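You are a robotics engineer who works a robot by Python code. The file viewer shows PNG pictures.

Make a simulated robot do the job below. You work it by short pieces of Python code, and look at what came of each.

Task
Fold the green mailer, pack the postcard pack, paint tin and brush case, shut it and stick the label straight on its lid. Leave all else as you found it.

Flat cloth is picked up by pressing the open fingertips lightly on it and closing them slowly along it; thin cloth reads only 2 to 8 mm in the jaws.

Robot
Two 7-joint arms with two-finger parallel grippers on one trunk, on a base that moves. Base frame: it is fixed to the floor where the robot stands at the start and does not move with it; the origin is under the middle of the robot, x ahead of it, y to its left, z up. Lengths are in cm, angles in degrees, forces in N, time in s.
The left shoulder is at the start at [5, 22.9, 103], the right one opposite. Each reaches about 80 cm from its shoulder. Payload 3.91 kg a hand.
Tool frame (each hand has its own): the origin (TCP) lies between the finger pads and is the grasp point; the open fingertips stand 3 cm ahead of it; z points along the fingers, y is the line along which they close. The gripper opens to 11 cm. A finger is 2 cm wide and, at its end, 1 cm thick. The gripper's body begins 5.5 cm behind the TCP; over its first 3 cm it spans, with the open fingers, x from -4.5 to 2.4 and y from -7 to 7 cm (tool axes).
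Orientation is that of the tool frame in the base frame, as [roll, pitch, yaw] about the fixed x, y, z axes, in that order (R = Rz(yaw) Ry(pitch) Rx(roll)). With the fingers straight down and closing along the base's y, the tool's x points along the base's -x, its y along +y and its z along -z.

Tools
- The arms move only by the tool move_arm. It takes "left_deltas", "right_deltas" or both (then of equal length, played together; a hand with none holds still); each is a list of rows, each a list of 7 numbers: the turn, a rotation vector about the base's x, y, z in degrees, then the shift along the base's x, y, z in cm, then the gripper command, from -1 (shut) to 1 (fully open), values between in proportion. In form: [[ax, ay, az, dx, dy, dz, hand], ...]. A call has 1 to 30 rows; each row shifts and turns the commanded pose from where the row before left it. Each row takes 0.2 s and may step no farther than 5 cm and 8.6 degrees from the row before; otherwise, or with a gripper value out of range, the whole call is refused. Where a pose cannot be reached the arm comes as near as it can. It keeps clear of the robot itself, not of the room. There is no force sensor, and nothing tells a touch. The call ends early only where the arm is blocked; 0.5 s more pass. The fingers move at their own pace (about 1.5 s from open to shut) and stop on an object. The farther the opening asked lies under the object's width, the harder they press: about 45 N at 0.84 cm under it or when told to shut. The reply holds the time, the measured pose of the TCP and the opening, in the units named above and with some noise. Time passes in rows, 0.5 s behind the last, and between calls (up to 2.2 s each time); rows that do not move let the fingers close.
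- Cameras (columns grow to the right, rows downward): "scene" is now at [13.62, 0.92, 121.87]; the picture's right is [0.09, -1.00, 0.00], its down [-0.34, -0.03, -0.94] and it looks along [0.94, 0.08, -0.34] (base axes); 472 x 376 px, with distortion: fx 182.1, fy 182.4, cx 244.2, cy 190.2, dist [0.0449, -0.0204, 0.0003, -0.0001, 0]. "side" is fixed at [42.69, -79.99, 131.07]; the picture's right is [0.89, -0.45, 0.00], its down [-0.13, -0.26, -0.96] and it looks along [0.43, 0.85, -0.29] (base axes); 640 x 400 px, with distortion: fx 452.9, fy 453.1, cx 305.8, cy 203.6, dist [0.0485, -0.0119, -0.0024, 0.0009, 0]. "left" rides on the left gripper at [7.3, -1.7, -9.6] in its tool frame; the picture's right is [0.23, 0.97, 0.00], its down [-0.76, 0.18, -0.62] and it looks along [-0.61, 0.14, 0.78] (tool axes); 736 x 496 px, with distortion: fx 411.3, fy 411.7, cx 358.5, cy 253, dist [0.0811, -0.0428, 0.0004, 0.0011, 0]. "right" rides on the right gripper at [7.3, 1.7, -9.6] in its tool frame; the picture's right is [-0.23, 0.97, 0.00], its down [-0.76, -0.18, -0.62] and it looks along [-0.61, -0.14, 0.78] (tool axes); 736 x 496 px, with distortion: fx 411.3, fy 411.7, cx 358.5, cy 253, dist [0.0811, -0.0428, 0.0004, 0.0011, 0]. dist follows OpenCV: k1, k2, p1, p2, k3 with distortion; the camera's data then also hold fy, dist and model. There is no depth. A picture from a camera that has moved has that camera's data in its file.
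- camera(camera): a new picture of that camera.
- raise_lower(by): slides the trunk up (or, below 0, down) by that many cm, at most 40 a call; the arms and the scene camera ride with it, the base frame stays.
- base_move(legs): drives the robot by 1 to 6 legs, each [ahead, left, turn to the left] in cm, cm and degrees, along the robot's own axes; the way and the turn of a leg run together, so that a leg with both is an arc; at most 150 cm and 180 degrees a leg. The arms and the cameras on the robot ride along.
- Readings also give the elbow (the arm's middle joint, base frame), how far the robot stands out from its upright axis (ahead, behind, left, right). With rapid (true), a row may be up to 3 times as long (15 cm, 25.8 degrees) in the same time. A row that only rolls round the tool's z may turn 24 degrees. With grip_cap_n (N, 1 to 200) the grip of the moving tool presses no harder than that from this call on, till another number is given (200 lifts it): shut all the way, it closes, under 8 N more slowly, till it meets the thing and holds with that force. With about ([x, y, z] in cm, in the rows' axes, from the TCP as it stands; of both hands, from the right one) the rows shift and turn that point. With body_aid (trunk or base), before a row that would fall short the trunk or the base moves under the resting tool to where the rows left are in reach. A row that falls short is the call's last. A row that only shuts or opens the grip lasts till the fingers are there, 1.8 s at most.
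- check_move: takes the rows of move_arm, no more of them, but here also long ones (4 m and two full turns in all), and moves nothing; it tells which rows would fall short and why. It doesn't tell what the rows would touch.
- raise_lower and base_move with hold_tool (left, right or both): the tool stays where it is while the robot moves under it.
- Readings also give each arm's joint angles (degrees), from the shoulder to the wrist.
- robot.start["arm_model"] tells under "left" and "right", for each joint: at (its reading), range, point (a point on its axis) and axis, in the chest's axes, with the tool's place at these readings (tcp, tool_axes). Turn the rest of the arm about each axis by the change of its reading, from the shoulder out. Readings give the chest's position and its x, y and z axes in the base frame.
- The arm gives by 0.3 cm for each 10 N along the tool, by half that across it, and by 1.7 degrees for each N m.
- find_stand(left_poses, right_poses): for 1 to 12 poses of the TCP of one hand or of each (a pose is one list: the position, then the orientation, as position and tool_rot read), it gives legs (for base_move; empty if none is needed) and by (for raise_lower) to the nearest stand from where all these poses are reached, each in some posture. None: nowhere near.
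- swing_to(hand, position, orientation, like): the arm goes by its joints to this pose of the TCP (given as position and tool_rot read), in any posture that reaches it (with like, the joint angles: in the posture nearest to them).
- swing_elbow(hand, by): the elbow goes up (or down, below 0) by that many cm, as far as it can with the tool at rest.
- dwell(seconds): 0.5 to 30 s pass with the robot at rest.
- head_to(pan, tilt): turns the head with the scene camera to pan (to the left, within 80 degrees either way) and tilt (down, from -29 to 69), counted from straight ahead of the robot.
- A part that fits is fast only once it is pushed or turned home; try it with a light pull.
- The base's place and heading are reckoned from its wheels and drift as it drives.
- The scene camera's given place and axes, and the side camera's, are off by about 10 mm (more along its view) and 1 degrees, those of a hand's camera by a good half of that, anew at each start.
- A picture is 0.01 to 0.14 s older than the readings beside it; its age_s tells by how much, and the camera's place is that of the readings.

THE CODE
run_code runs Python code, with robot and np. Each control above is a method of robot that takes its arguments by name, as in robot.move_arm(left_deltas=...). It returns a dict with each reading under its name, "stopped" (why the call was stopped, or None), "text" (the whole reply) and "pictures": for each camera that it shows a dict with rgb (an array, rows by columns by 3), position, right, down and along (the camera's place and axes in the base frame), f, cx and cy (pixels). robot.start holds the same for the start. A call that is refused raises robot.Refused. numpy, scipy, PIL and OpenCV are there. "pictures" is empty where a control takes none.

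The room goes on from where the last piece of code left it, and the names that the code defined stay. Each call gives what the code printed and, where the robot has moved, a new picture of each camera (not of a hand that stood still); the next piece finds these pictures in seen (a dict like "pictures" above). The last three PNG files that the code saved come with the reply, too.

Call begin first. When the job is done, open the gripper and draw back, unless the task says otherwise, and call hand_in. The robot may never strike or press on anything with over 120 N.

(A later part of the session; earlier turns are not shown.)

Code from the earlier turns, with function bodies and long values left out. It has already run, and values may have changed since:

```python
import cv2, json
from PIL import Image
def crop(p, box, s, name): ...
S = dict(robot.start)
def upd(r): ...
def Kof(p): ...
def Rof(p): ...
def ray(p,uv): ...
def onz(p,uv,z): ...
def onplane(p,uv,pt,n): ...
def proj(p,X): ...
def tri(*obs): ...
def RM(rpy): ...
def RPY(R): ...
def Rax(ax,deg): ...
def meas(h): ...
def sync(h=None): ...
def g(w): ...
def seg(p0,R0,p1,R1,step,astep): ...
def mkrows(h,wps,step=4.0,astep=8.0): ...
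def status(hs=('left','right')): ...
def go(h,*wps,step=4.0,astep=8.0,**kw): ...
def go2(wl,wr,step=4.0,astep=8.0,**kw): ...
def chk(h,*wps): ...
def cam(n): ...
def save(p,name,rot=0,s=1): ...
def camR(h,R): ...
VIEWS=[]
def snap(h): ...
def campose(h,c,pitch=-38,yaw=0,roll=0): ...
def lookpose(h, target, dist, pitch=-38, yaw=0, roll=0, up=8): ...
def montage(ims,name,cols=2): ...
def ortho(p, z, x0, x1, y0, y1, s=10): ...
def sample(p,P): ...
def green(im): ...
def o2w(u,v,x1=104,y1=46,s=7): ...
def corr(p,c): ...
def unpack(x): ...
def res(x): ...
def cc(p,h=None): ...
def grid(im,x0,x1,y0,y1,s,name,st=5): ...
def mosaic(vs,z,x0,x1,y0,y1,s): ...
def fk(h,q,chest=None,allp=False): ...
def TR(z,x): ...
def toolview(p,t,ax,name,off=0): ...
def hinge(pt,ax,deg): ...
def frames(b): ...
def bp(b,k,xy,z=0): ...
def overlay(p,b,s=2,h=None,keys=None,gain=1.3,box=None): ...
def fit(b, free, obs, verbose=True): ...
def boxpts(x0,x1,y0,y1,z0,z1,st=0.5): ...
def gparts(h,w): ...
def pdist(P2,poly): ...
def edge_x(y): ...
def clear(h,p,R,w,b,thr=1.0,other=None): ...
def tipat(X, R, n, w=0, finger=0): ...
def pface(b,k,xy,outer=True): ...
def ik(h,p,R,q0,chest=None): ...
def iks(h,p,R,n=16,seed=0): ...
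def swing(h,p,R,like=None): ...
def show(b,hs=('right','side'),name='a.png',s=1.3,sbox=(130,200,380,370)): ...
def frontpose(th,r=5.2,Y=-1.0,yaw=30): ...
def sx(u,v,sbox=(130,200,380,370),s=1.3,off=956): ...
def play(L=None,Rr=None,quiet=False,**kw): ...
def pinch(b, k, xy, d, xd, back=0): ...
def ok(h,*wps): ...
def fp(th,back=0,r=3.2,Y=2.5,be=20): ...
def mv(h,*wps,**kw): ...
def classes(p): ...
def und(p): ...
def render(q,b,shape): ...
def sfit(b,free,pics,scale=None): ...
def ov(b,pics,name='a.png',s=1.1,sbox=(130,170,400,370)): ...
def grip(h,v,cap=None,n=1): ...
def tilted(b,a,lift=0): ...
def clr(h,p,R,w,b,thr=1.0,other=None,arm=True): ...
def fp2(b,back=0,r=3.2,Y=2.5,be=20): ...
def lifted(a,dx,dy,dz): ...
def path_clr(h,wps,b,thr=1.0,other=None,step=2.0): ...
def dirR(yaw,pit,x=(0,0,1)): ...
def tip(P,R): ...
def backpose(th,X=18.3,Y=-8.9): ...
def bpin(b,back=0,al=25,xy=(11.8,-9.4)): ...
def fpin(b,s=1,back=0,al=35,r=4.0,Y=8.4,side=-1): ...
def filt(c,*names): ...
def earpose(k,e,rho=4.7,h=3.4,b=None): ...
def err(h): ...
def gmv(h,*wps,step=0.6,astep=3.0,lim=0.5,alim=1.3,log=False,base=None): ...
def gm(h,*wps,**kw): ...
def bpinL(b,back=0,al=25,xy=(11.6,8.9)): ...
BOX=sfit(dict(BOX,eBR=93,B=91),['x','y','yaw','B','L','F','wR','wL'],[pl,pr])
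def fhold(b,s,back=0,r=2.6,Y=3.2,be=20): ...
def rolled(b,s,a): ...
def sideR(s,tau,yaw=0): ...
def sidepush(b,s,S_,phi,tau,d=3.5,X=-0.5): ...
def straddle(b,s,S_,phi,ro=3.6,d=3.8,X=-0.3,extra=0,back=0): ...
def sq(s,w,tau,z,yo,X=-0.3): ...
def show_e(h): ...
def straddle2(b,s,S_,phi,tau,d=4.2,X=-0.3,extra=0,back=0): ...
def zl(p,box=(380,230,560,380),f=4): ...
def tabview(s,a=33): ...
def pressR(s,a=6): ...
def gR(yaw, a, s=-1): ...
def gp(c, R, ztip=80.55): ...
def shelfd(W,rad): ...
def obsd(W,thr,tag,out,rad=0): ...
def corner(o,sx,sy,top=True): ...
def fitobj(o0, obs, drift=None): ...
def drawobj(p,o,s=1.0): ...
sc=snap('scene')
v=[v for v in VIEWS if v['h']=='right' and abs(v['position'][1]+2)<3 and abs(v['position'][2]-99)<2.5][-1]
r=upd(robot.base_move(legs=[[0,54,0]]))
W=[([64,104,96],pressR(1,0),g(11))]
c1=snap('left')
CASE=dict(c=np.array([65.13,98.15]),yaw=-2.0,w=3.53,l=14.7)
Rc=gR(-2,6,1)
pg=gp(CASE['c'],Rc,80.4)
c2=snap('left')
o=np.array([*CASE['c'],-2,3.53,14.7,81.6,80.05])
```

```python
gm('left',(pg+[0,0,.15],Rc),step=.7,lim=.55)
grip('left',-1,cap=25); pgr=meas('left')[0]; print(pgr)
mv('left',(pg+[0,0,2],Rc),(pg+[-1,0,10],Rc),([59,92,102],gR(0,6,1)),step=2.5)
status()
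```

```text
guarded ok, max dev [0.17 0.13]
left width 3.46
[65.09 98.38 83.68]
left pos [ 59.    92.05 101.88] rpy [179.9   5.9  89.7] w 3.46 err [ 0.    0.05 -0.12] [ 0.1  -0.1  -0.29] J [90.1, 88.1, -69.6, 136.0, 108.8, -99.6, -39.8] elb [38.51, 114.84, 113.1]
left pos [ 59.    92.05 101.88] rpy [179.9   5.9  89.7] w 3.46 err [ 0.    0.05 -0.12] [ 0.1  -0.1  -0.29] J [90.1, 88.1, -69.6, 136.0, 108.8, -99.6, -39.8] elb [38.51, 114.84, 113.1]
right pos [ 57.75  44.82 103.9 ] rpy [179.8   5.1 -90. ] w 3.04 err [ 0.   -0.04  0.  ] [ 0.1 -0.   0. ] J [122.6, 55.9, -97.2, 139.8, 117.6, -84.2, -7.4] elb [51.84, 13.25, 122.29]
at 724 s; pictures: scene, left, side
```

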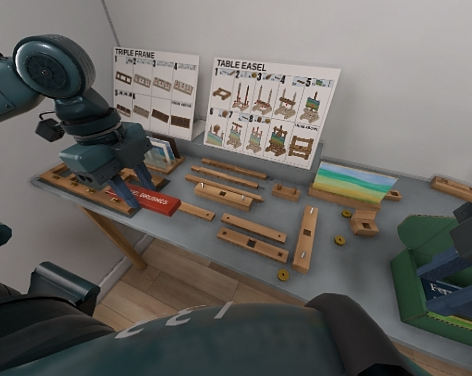

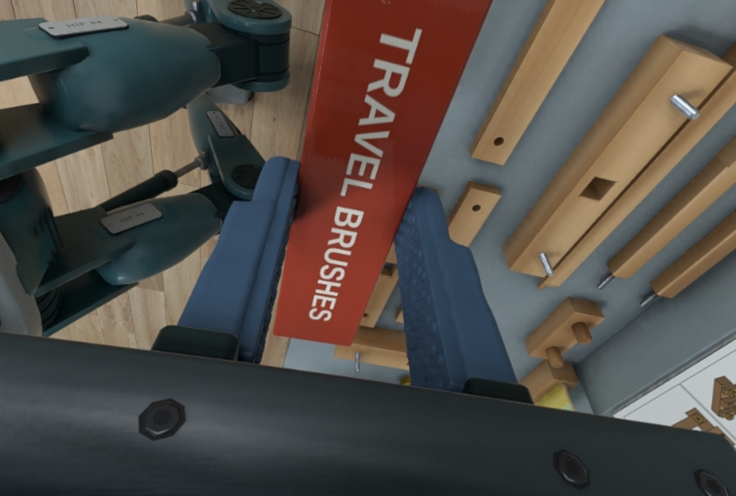

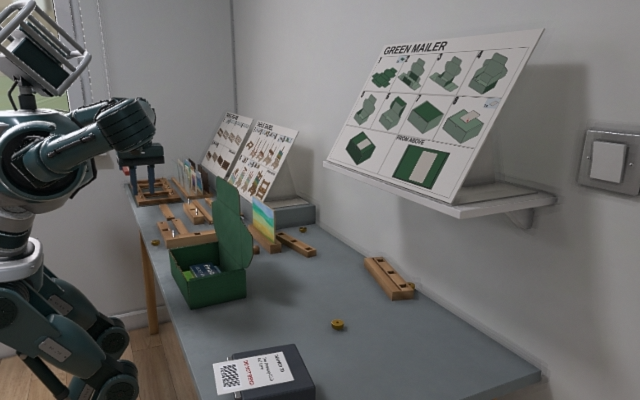

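```python
r=upd(robot.base_move(legs=[[-1.5,-35.5,0]])); print(r['stopped'],S['robot x, y, heading'])
r=upd(robot.raise_lower(by=5)); sync(); upd(robot.head_to(pan=0,tilt=45)); status()
mv('right',([63,12,99],gR(0,6),g(11)))
mv('left',([64,42,97],gR(0,6,1)))
pl=snap('left'); pr=snap('right'); sd=snap('side')
b=sfit(BOX,['x','y','yaw','L','wR'],[pr]); ov(b,[pl,pr])
```

```text
None [29.31, 26.59, -0.3]
left pos [ 57.49  57.19 106.83] rpy [179.9   5.9  89.7] w 3.46 err [-0.01  0.   -0.02] [0. 0. 0.] J [90.9, 88.0, -70.1, 136.0, 109.0, -99.8, -39.6] elb [37.17, 80.15, 118.07]
right pos [ 56.34  10.04 108.96] rpy [179.8   5.1 -90. ] w 3.04 err [-0.01  0.    0.03] [0. 0. 0.] J [122.8, 55.9, -97.2, 139.6, 117.9, -84.3, -7.5] elb [50.8, -21.31, 127.34]
right pos [62.81 12.07 99.05] rpy [180.    5.7 -90. ] w 11.0 err [-0.19  0.07  0.05] [-0.3  0.   0. ] J [106.8, 48.5, -107.3, 130.6, 96.5, -73.7, -10.3] elb [55.66, -18.64, 123.39]
left pos [63.94 42.09 97.06] rpy [179.9   5.9  89.8] w 3.46 err [-0.06  0.09  0.06] [ 0.1  -0.1  -0.19] J [78.4, 52.6, -80.7, 128.9, 86.0, -88.8, -14.7] elb [54.8, 72.35, 113.93]
{'x': 68.5, 'y': 25.52, 'yaw': -0.47, 'L': -0.96, 'wR': -0.62} cost 9.2
at 734 s; pictures: scene, right, left, side, a.png
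```

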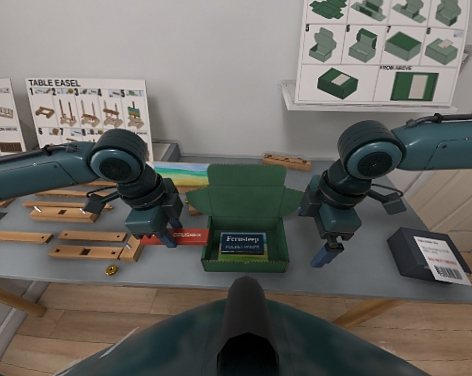

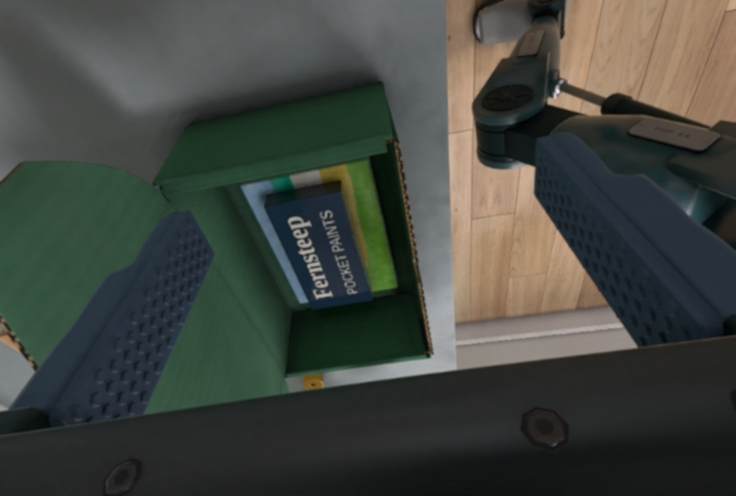

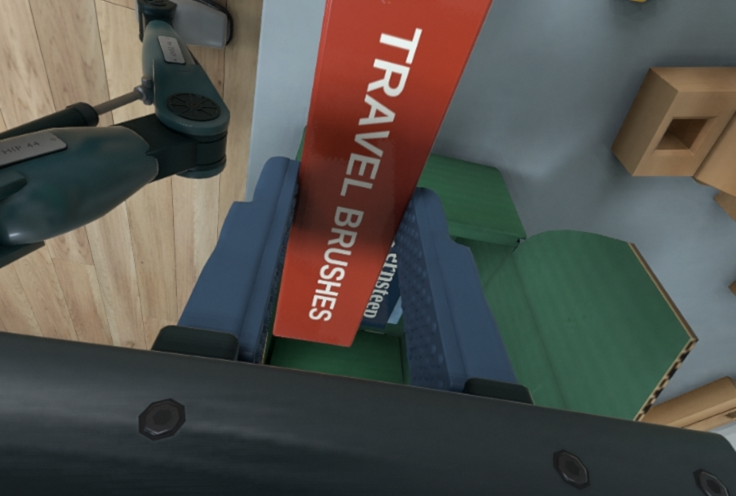

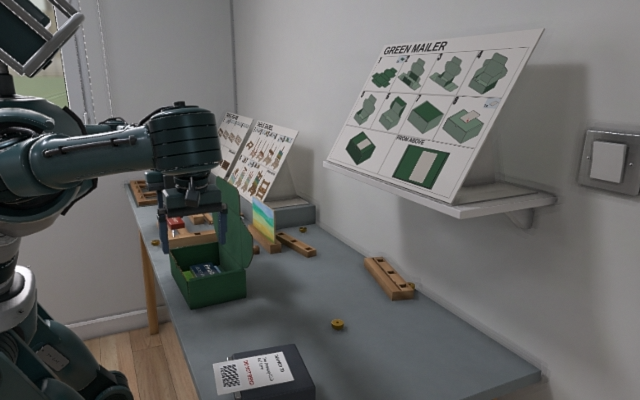

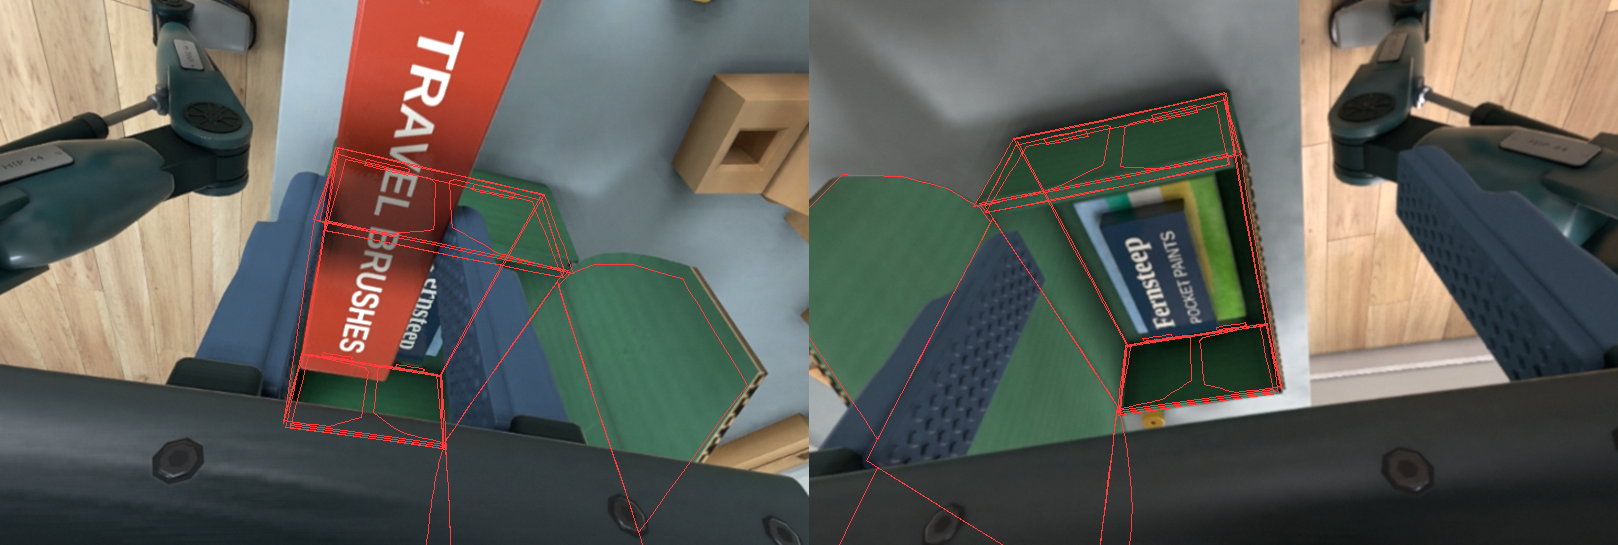

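```python
BOX.update(b); BOX['y']=25.75
mv('right',([63,7,100],gR(0,6),g(11)))
Rc=gR(-.4,6,1); pc=np.array([68.3,26.15,87.0])
W=[([66.5,33,94],Rc),(pc+[-.6,0,5.5],Rc),(pc+[0,0,1.2],Rc)]; path_clr('left',W,BOX,1.0,other=(*meas('right'),11))
mv('left',*W[:2],step=3); gm('left',W[2],step=.9,lim=.55)
zs=[]
for dz in (.9,.65,.4,.2,0,-.2,-.4,-.6):
    go('left',(pc+[0,0,dz],Rc)); zs.append(meas('left')[0][2])
    if err('left')[0][2]>.22 and len(zs)>1 and zs[-2]-zs[-1]<.08: break
pl=snap('left'); pr=snap('right')
```

```text
right pos [ 62.94   7.04 100.06] rpy [180.    5.7 -90. ] w 11.0 err [-0.06  0.04  0.06] [-0.3  0.   0. ] J [110.2, 59.0, -109.7, 132.0, 98.2, -76.0, -19.6] elb [51.34, -22.28, 123.12]
left {'hands': (12.4, 1), 'body:L': (0.83, 2)}
left pos [67.72 26.35 92.52] rpy [179.9   5.8  89.8] w 3.46 err [0.02 0.2  0.02] [ 0.2  -0.1   0.21] J [76.1, 20.1, -86.8, 106.3, 77.4, -86.3, -4.7] elb [63.31, 57.71, 110.51]
guarded ok, max dev [0.3 0.3]
left pos [68.36 26.08 88.18] rpy [179.9   5.9  89.7] w 3.46 err [ 0.06 -0.07  0.28] [ 0.1  -0.1   0.11] J [72.0, 19.5, -89.7, 102.5, 72.7, -82.3, -7.1] elb [62.93, 57.76, 108.57]
left pos [68.43 26.19 87.8 ] rpy [179.9   5.9  89.7] w 3.46 err [0.13 0.04 0.15] [ 0.1  -0.1   0.11] J [71.8, 19.5, -89.9, 102.4, 72.5, -82.1, -7.2] elb [62.64, 57.77, 108.4]
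left pos [68.47 26.19 87.57] rpy [179.9   5.9  89.7] w 3.46 err [0.17 0.04 0.17] [ 0.1  -0.1   0.11] J [71.5, 19.4, -90.0, 102.2, 72.3, -81.9, -7.3] elb [62.7, 57.57, 108.24]
left pos [68.3  26.09 87.24] rpy [179.9   5.9  89.7] w 3.46 err [ 0.   -0.06  0.04] [ 0.1  -0.1   0.11] J [71.3, 19.4, -90.2, 102.0, 72.0, -81.7, -7.3] elb [62.76, 57.51, 108.29]
left pos [68.34 26.22 87.09] rpy [179.9   5.9  89.7] w 3.46 err [0.04 0.07 0.09] [ 0.1  -0.1   0.11] J [71.1, 19.4, -90.3, 101.8, 71.8, -81.5, -7.4] elb [62.73, 57.36, 107.96]
left pos [68.39 26.09 87.08] rpy [179.9   5.9  89.7] w 3.46 err [ 0.09 -0.06  0.28] [ 0.1  -0.1   0.11] J [71.0, 19.4, -90.4, 101.7, 71.7, -81.4, -7.5] elb [62.65, 57.6, 107.82]
at 743 s; pictures: scene, right, left, side
```

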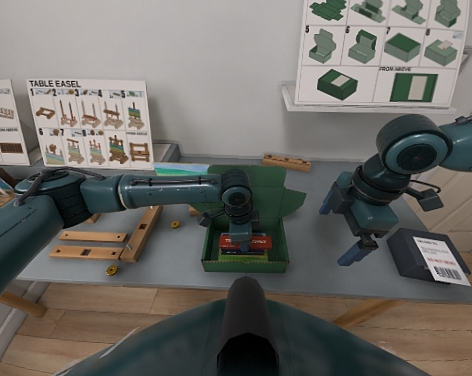

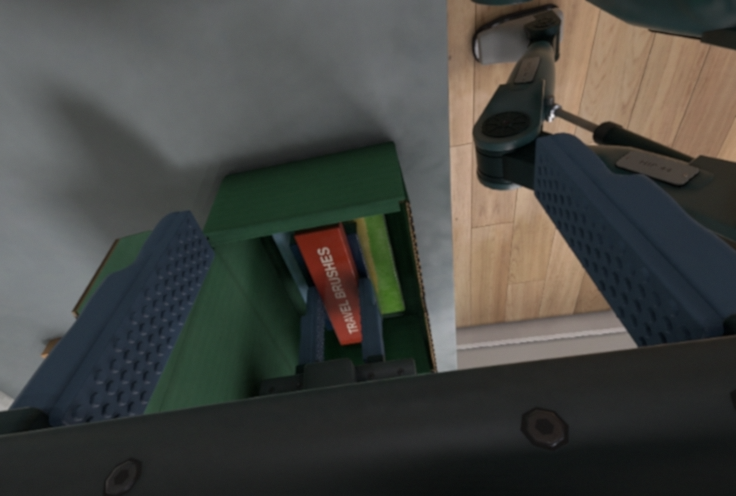

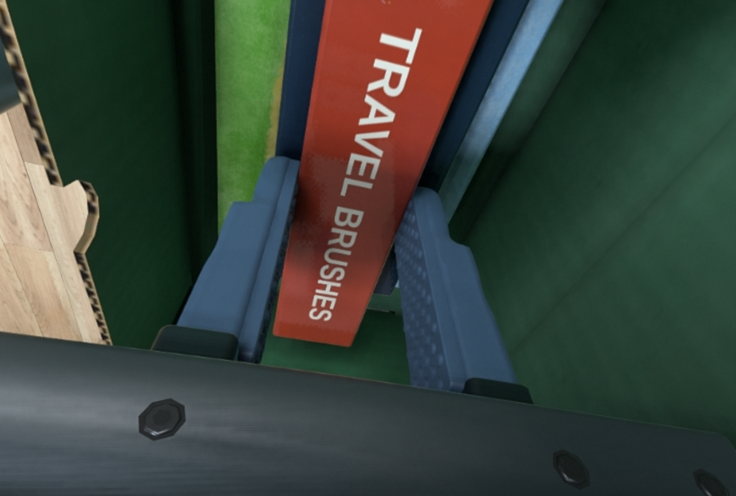

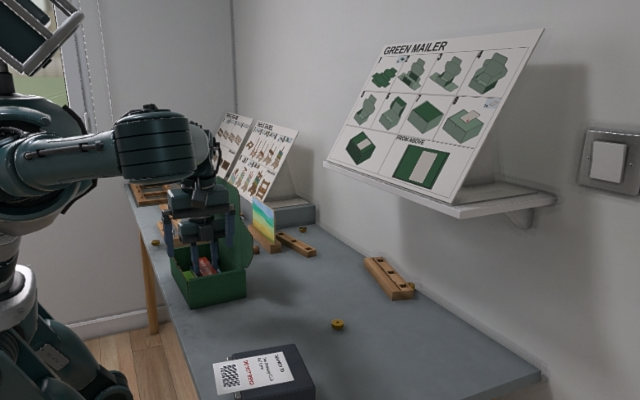

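```python
go('left',(pc+[0,0,-.03],Rc)); grip('left',g(4.8),n=2)
gm('left',(pc+[-.1,0,2.5],Rc),step=.8,lim=.55)
mv('left',(pc+[-1.2,0,6],Rc),([64,39,98],Rc,g(11)))
mv('right',([63.5,12,98],gR(0,6),g(11)))
pl=snap('left'); pr=snap('right'); sd=snap('side')
bl=sfit(BOX,['x','y','yaw','L','wL'],[pl]); br=sfit(BOX,['x','y','yaw','L','wR'],[pr])
ov(BOX,[pl,pr])
upd(robot.head_to(pan=-30,tilt=5)); sc=snap('scene'); upd(robot.head_to(pan=0,tilt=45))
Image.fromarray(cv2.resize(sc['rgb'][90:260,150:340],None,fx=7,fy=7,interpolation=cv2.INTER_CUBIC)).save('b.png')
```

```text
left pos [68.31 26.15 87.05] rpy [179.9   5.9  89.7] w 3.46 err [0.01 0.   0.08] [ 0.1  -0.1   0.11] J [71.0, 19.4, -90.4, 101.8, 71.7, -81.4, -7.4] elb [62.65, 57.6, 107.82]
left width 4.86
guarded ok, max dev [0.32 0.3 ]
left pos [64.26 39.   98.15] rpy [179.7   5.9  89.6] w 10.96 err [0.26 0.   0.15] [ 0.1  -0.3   0.03] J [79.0, 46.0, -79.5, 127.3, 86.2, -90.7, -10.0] elb [57.05, 69.9, 113.71]
right pos [63.36 12.08 98.15] rpy [180.    5.6 -90. ] w 11.0 err [-0.14  0.08  0.15] [-0.4  0.   0. ] J [105.7, 47.7, -109.0, 129.6, 94.7, -72.2, -10.5] elb [56.1, -18.62, 123.25]
{'x': 68.7, 'y': 26.03, 'yaw': -0.23, 'L': -0.56, 'wL': 0.81} cost 10.1
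{'x': 68.54, 'y': 25.5, 'yaw': -0.58, 'L': -0.24, 'wR': -0.14} cost 14.3
at 751 s; pictures: scene, right, left, side, a.png, b.png
```

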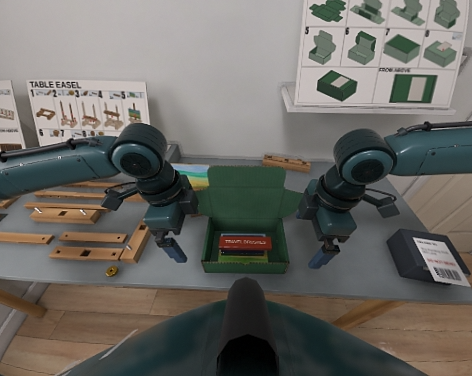

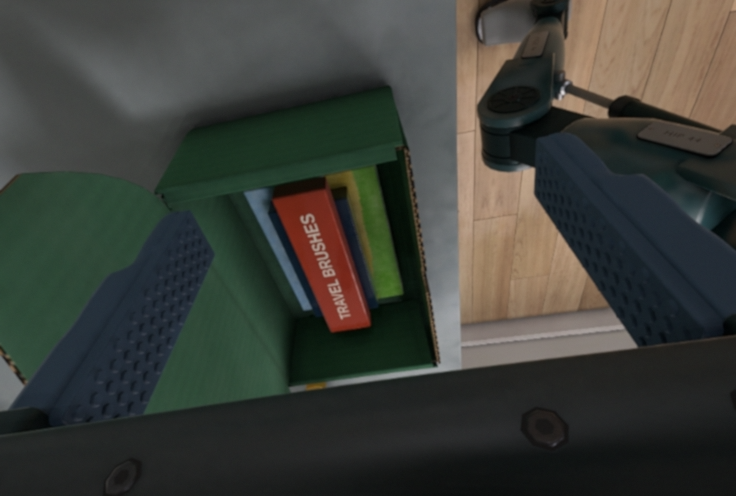

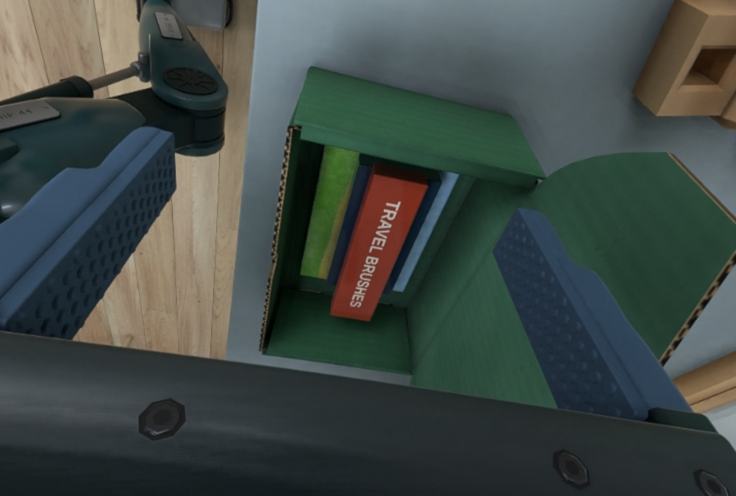

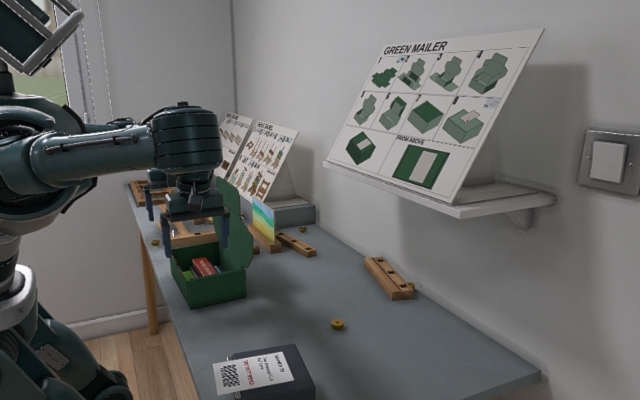

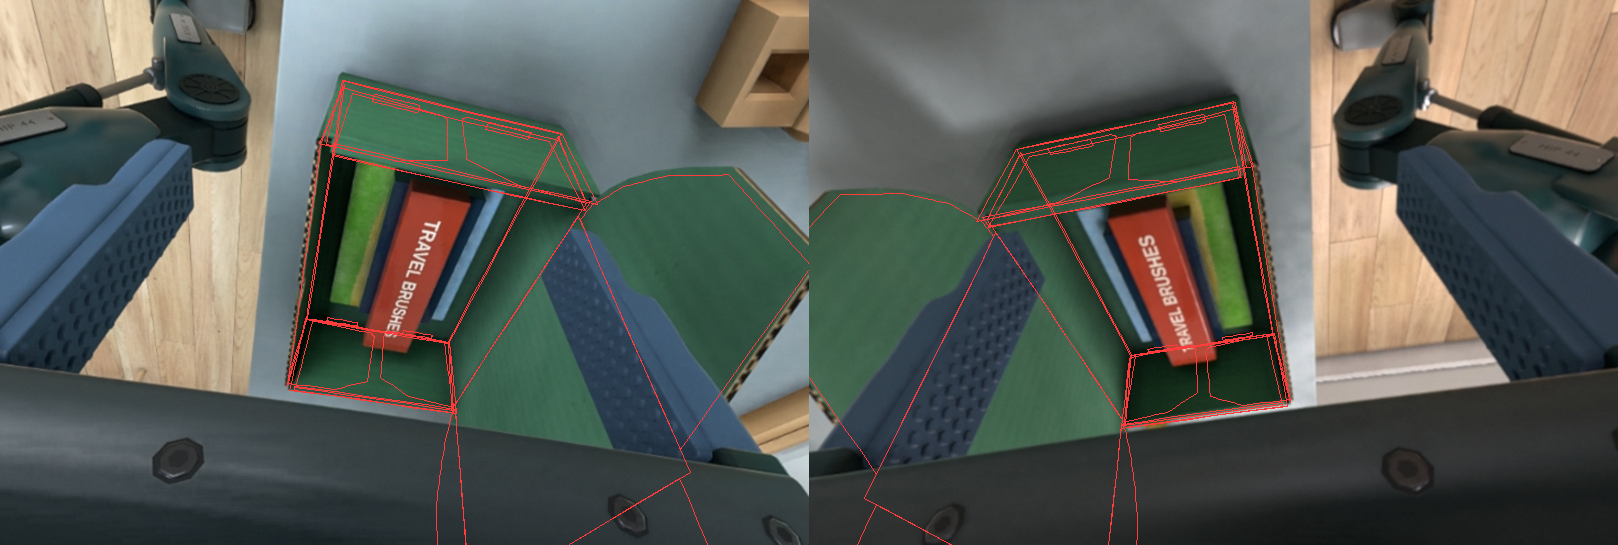

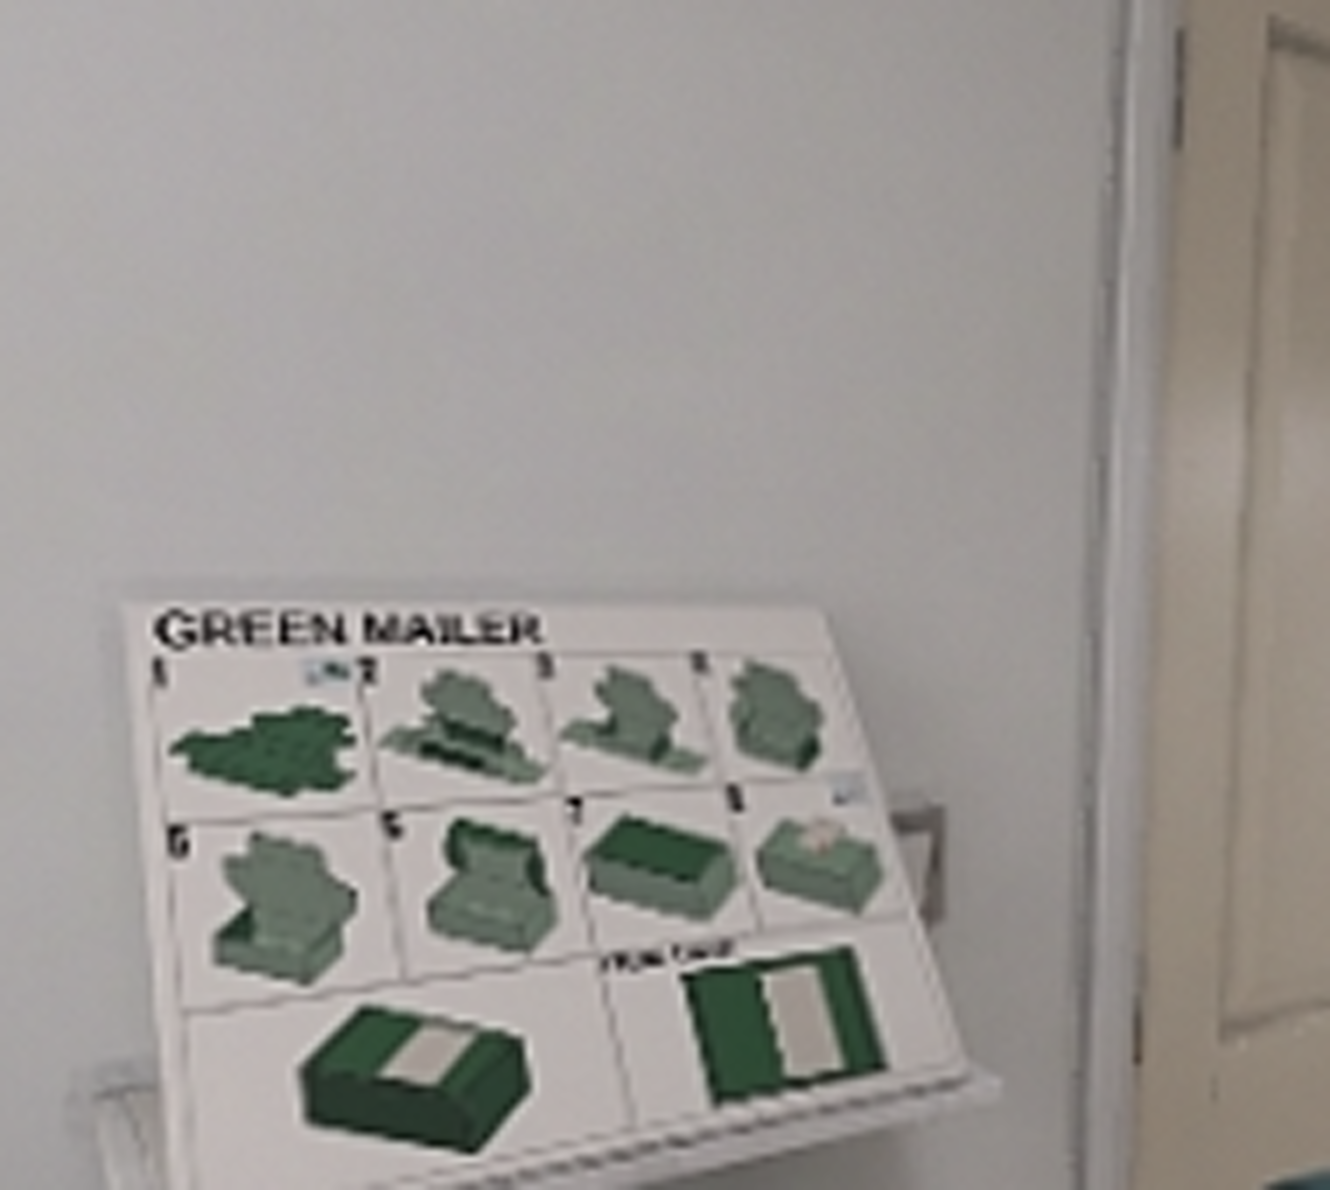

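```python
BL=dict(BOX,x=68.68,y=25.95,yaw=-.35,L=-.4,wL=0,wR=0); BR=dict(BOX,x=68.54,y=25.55,yaw=-.5,L=-.3,wL=0,wR=0)
def wingpose(b,s,a,back=0,be=25,X=21.6,r=3.3):
    k='wL' if s>0 else 'wR'; c=dict(b); c[k]=a; t=np.radians(be)
    p,R=pinch(c,k,(X,s*(9.72+r)),(-np.cos(t),-s*np.sin(t)),(0,s),back); return p,R,c
for h,s,b in (('left',1,BL),('right',-1,BR)):
    q=np.array(S[h+'_joint angles'])
    for a in (0,30,60,90,105,120):
        p,R,c=wingpose(b,s,a); q,e=ik(h,p,R,q); print(h,a,p.round(1),q.round(),round(e,1),{k:v for k,v in clr(h,p,R,.3,c,1.6).items() if ':w' not in k})
    print(ok(h,wingpose(b,s,0,6)[:2],*[wingpose(b,s,a)[:2] for a in range(0,125,15)]))
```

```text
left 0 [75.  40.2 97.9] [ 72.  49. -72. 105.  94. -76. -38.] 0.0 {}
left 30 [72.7 39.6 97.9] [ 69.  53. -71. 120.  77. -72.   4.] 0.0 {}
left 60 [71.  37.9 97.8] [ 67.  47. -71. 128.  59. -83.  46.] 0.0 {}
left 90 [70.4 35.7 97.8] [  66.   34.  -72.  127.   50. -103.   82.] 0.0 {}
left 105 [70.5 34.5 97.8] [  66.   27.  -72.  123.   48. -111.   96.] 0.0 {}
left 120 [71.  33.4 97.8] [  70.   22.  -76.  117.   51. -115.  113.] 0.0 {'f-:L': 1.35, 'body:T': 1.04}
True
right 0 [74.6 11.2 97.9] [  96.   52. -102.  107.  106.  -61.  -40.] 0.0 {}
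right 30 [72.3 11.8 97.8] [  96.   56. -102.  121.   84.  -56.    7.] 0.0 {}
right 60 [70.7 13.5 97.8] [  93.   50. -100.  130.   65.  -67.   55.] 0.0 {}
right 90 [70.1 15.8 97.8] [ 92.  37. -98. 129.  60. -85.  95.] 0.0 {}
right 105 [70.3 17.  97.8] [ 91.  31. -97. 125.  62. -93. 110.] 0.0 {}
right 120 [70.7 18.1 97.8] [  90.   25.  -96.  119.   65. -100.  124.] 0.0 {'f+:L': 1.35, 'body:T': 1.04}
True
at 751 s; pictures: scene, side
```

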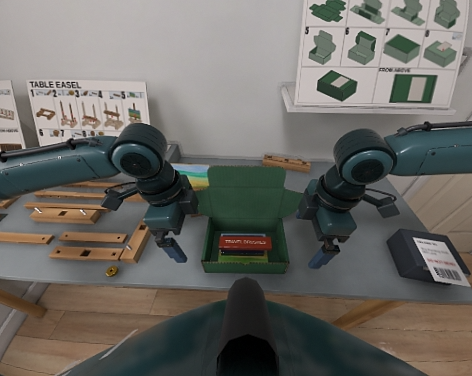

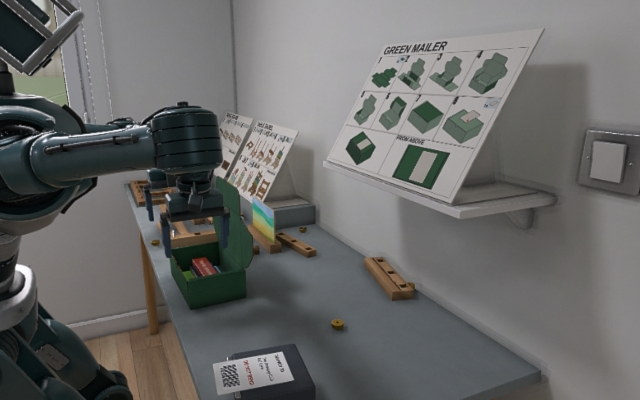

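```python
mv('right',([63,6,96],gR(0,22),g(9)))
p6,R,c=wingpose(BL,1,0,7); p4=wingpose(BL,1,0,4)[0]
W=[([66,46,104],R,g(3)),(p6+[0,1,1],R,g(3)),(p4,R,g(3))]; path_clr('left',W,BL,1.2)
mv('left',W[0]); r=upd(robot.swing_elbow(hand='left',by=6)); print(r['stopped'])
mv('left',*W[1:],step=2.5); grip('left',g(3))
pl=snap('left'); pr=snap('right'); ov(BL,[pl,pr])
```

```text
right pos [62.76  6.08 96.27] rpy [-179.9   22.   -89.8] w 9.02 err [-0.24  0.08  0.27] [ 0.   -0.09  0.16] J [99.5, 71.8, -109.4, 131.2, 97.9, -61.7, -34.9] elb [46.02, -25.66, 119.03]
left {}
left pos [ 66.05  46.2  104.21] rpy [178.2  25.3  88.9] w 8.53 err [0.05 0.2  0.21] [-0.31 -0.31  0.01] J [76.0, 68.3, -66.8, 124.9, 104.6, -79.6, -35.0] elb [47.53, 77.28, 115.68]
None
left pos [ 75.11  41.99 101.68] rpy [178.8  24.8  89.2] w 2.98 err [0.19 0.1  0.15] [0.2  0.23 0.06] J [102.1, 51.7, -102.9, 104.7, 112.3, -65.3, -42.9] elb [54.6, 72.51, 121.28]
left width 2.98
at 757 s; pictures: scene, right, left, side, a.png
```

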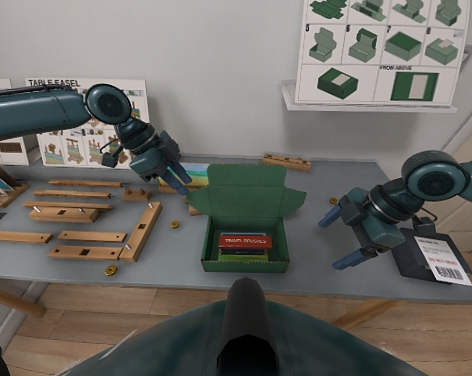

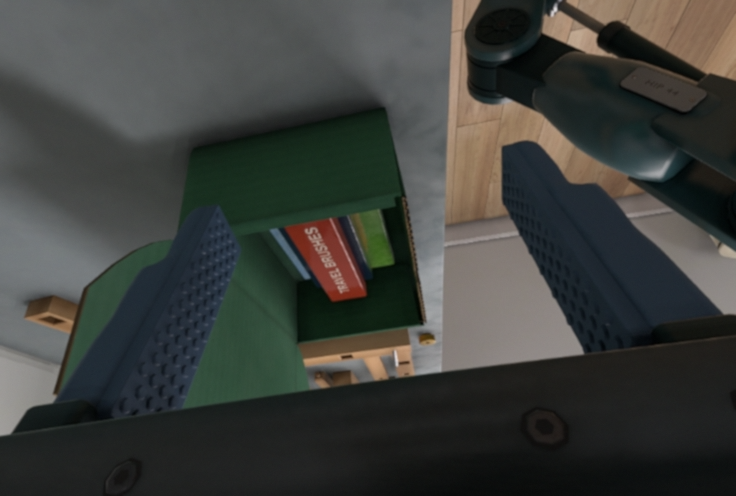

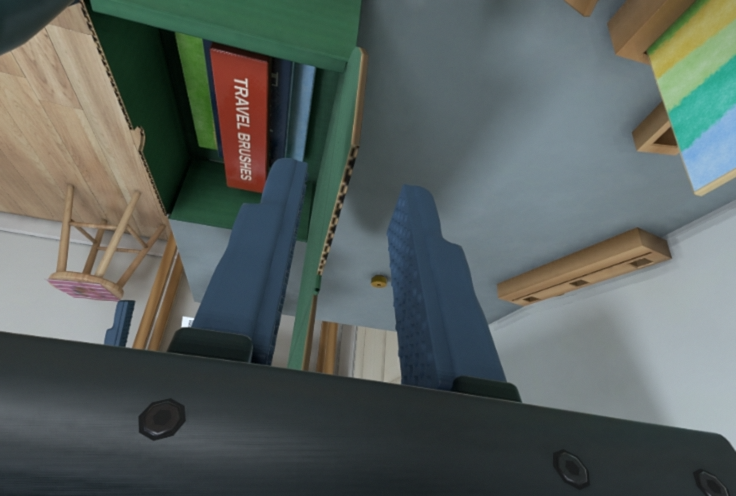

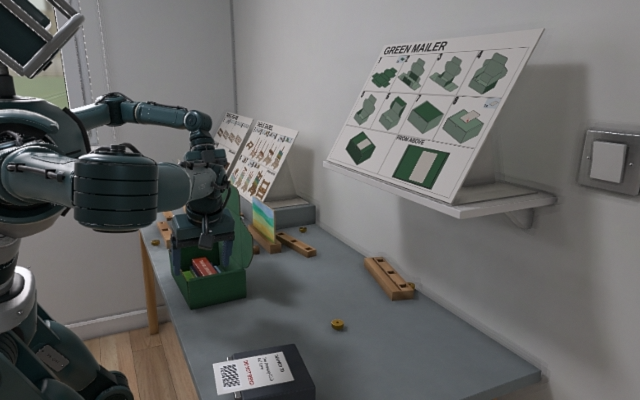

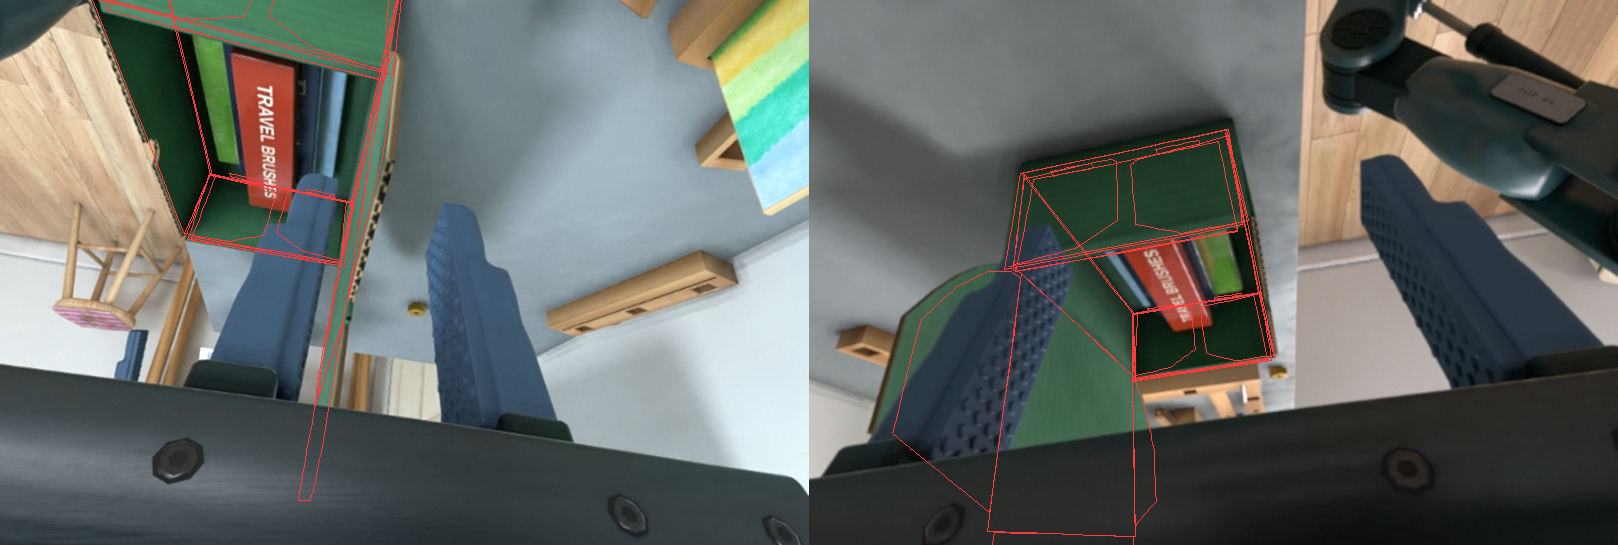

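```python
BL['L']=-1.6
gm('left',wingpose(BL,1,0)[:2],step=1.0)
grip('left',-1,cap=20)
a0=snap('right')
gm('left',*[wingpose(BL,1,a)[:2] for a in range(10,61,10)],step=1.0,astep=5)
status(['left'])
pl=snap('left'); pr=snap('right'); sd=snap('side')
Image.fromarray(np.concatenate([overlay(a0,BR,1.1),overlay(pr,dict(BR,wL=60),1.1)],1)).save('a.png')
```

```text
guarded ok, max dev [0.35 0.39]
left width 0.25
guarded ok, max dev [0.27 0.66]
left pos [71.44 38.1  97.96] rpy [179.8  25.1 149.6] w 0.24 err [0.2  0.16 0.06] [ 0.11 -0.06  0.03] J [105.3, 45.9, -111.5, 126.8, 71.0, -60.0, 56.5] elb [56.85, 70.26, 122.4]
at 769 s; pictures: scene, left, side, a.png
```

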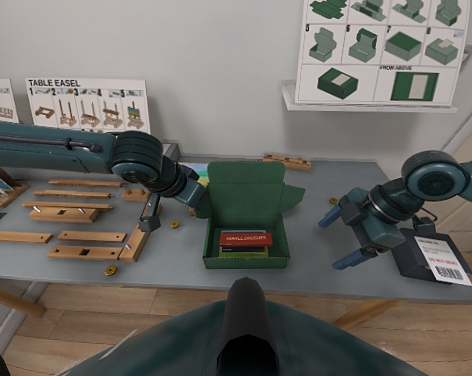

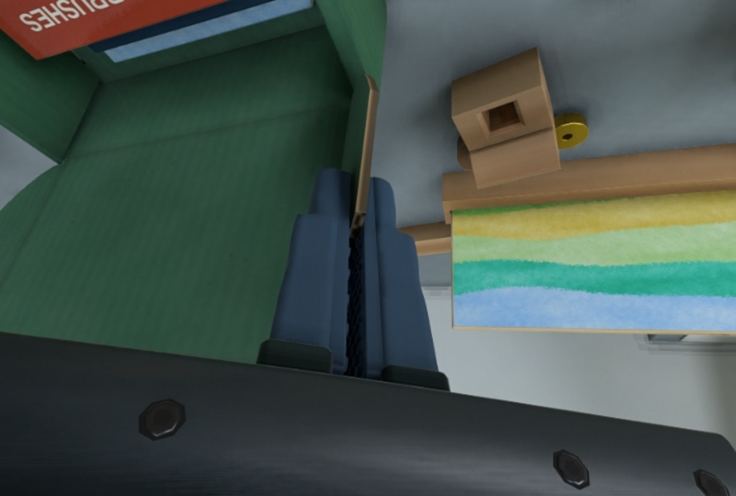

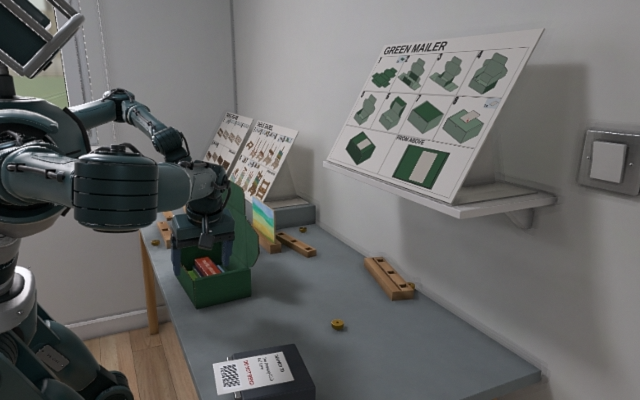

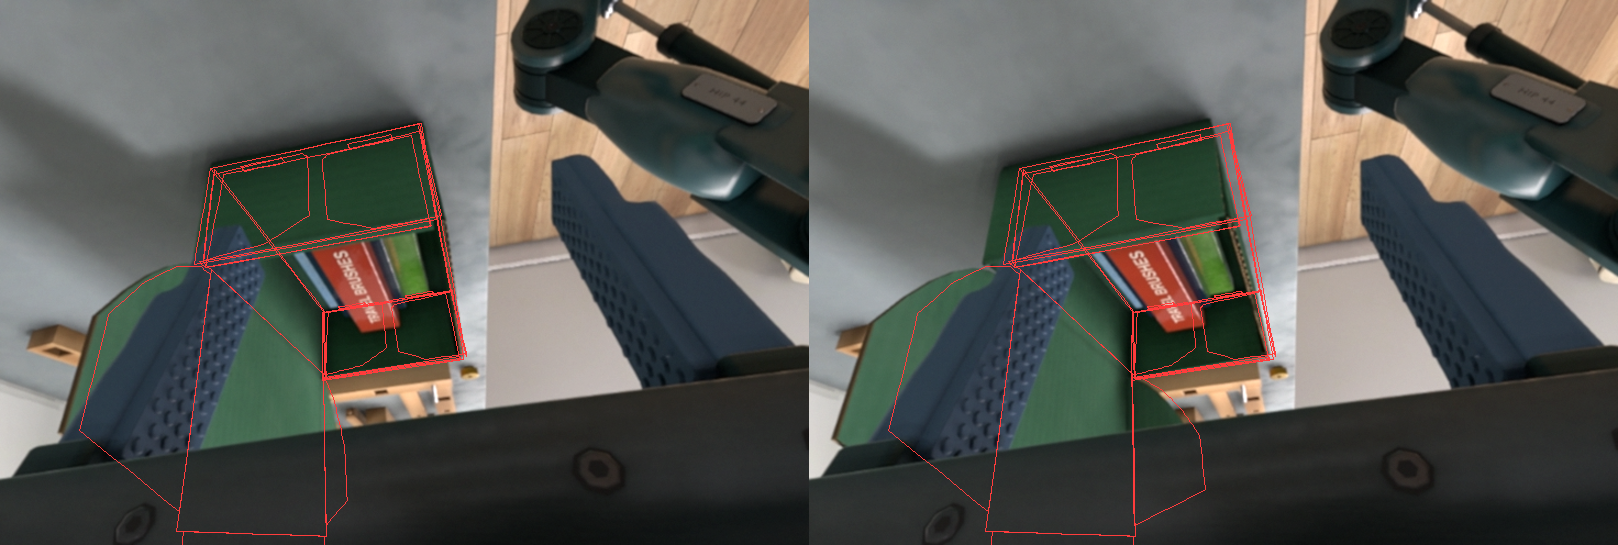

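```python
b1=sfit(dict(BR,wL=58),['x','y','yaw','L'],[pr,sd])
gm('left',*[wingpose(BL,1,a)[:2] for a in (70,80,90,95)],step=1.0,astep=5)
status(['left'])
pl=snap('left'); pr=snap('right'); sd=snap('side')
b2=sfit(dict(b1,wL=90),['x','y','yaw','L'],[pr,sd]); ov(b2,[pr,pl])
```

```text
{'x': 69.41, 'y': 25.19, 'yaw': 0.42, 'L': -2.34} cost 14.5
guarded ok, max dev [0.29 0.42]
left pos [70.81 35.44 98.04] rpy [-179.9   24.7 -175.3] w 0.24 err [0.18 0.18 0.14] [-0.11  0.41  0.01] J [103.5, 31.2, -108.6, 124.5, 68.0, -77.9, 101.8] elb [61.02, 63.68, 123.54]
{'x': 69.72, 'y': 25.29, 'yaw': 2.66, 'L': -2.76} cost 14.8
at 774 s; pictures: scene, left, side, a.png
```

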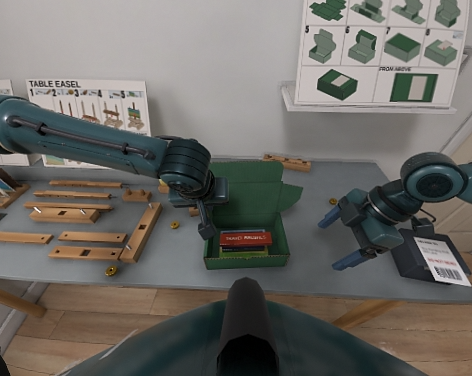

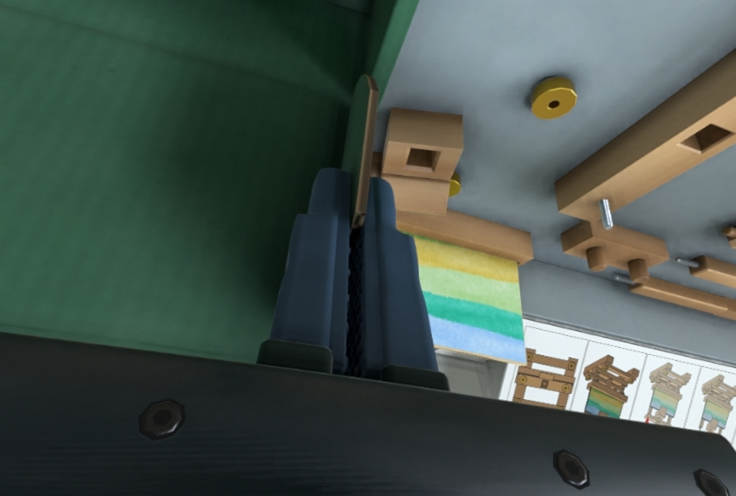

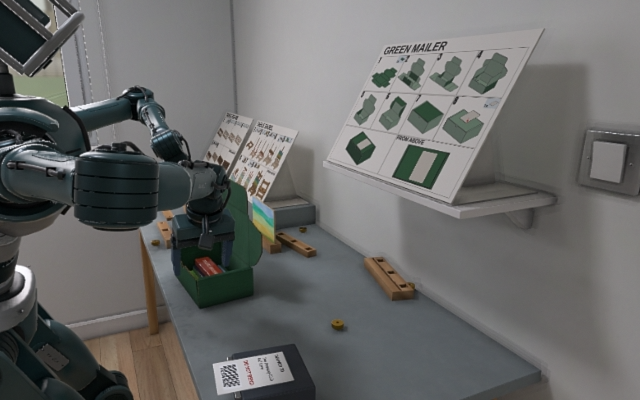

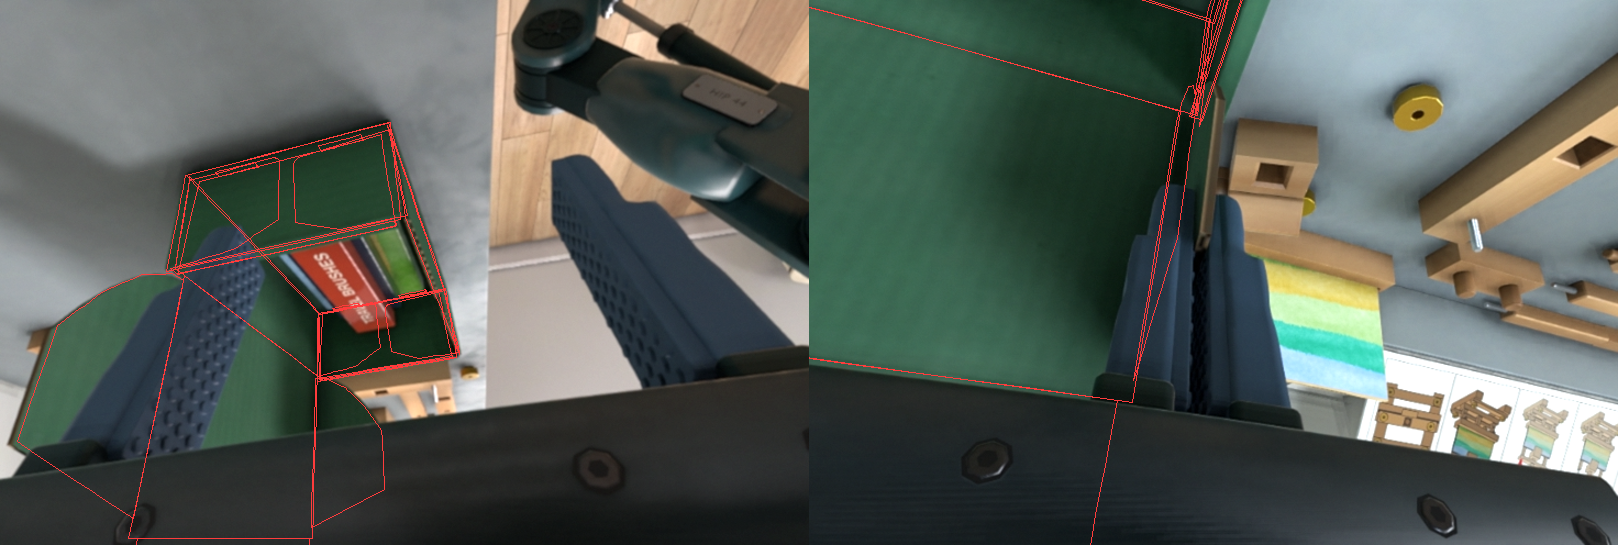

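```python
gm('left',*[wingpose(BL,1,a)[:2] for a in (105,115,123)],step=1.0,astep=4)
status(['left'])
pl=snap('left'); pr=snap('right'); sd=snap('side')
b3=sfit(dict(b2,wL=118),['x','y','yaw','L'],[pr,sd])
gm('left',*[wingpose(BL,1,a)[:2] for a in (110,97,85)],step=1.0,astep=6)
grip('left',g(3))
pl2=snap('left'); pr2=snap('right')
Image.fromarray(np.concatenate([pl['rgb'],pl2['rgb']],1)).save('a.png')
```

```text
guarded ok, max dev [0.25 0.43]
left pos [71.52 33.21 97.95] rpy [ 179.9   24.9 -147.2] w 0.24 err [0.18 0.04 0.05] [0.02 0.25 0.19] J [102.1, 19.8, -106.1, 114.1, 75.6, -89.5, 127.4] elb [63.74, 57.86, 122.84]
{'x': 69.8, 'y': 25.15, 'yaw': 3.4, 'L': -2.3} cost 14.8
guarded ok, max dev [0.28 0.47]
left width 3.0
at 784 s; pictures: scene, left, side, a.png
```

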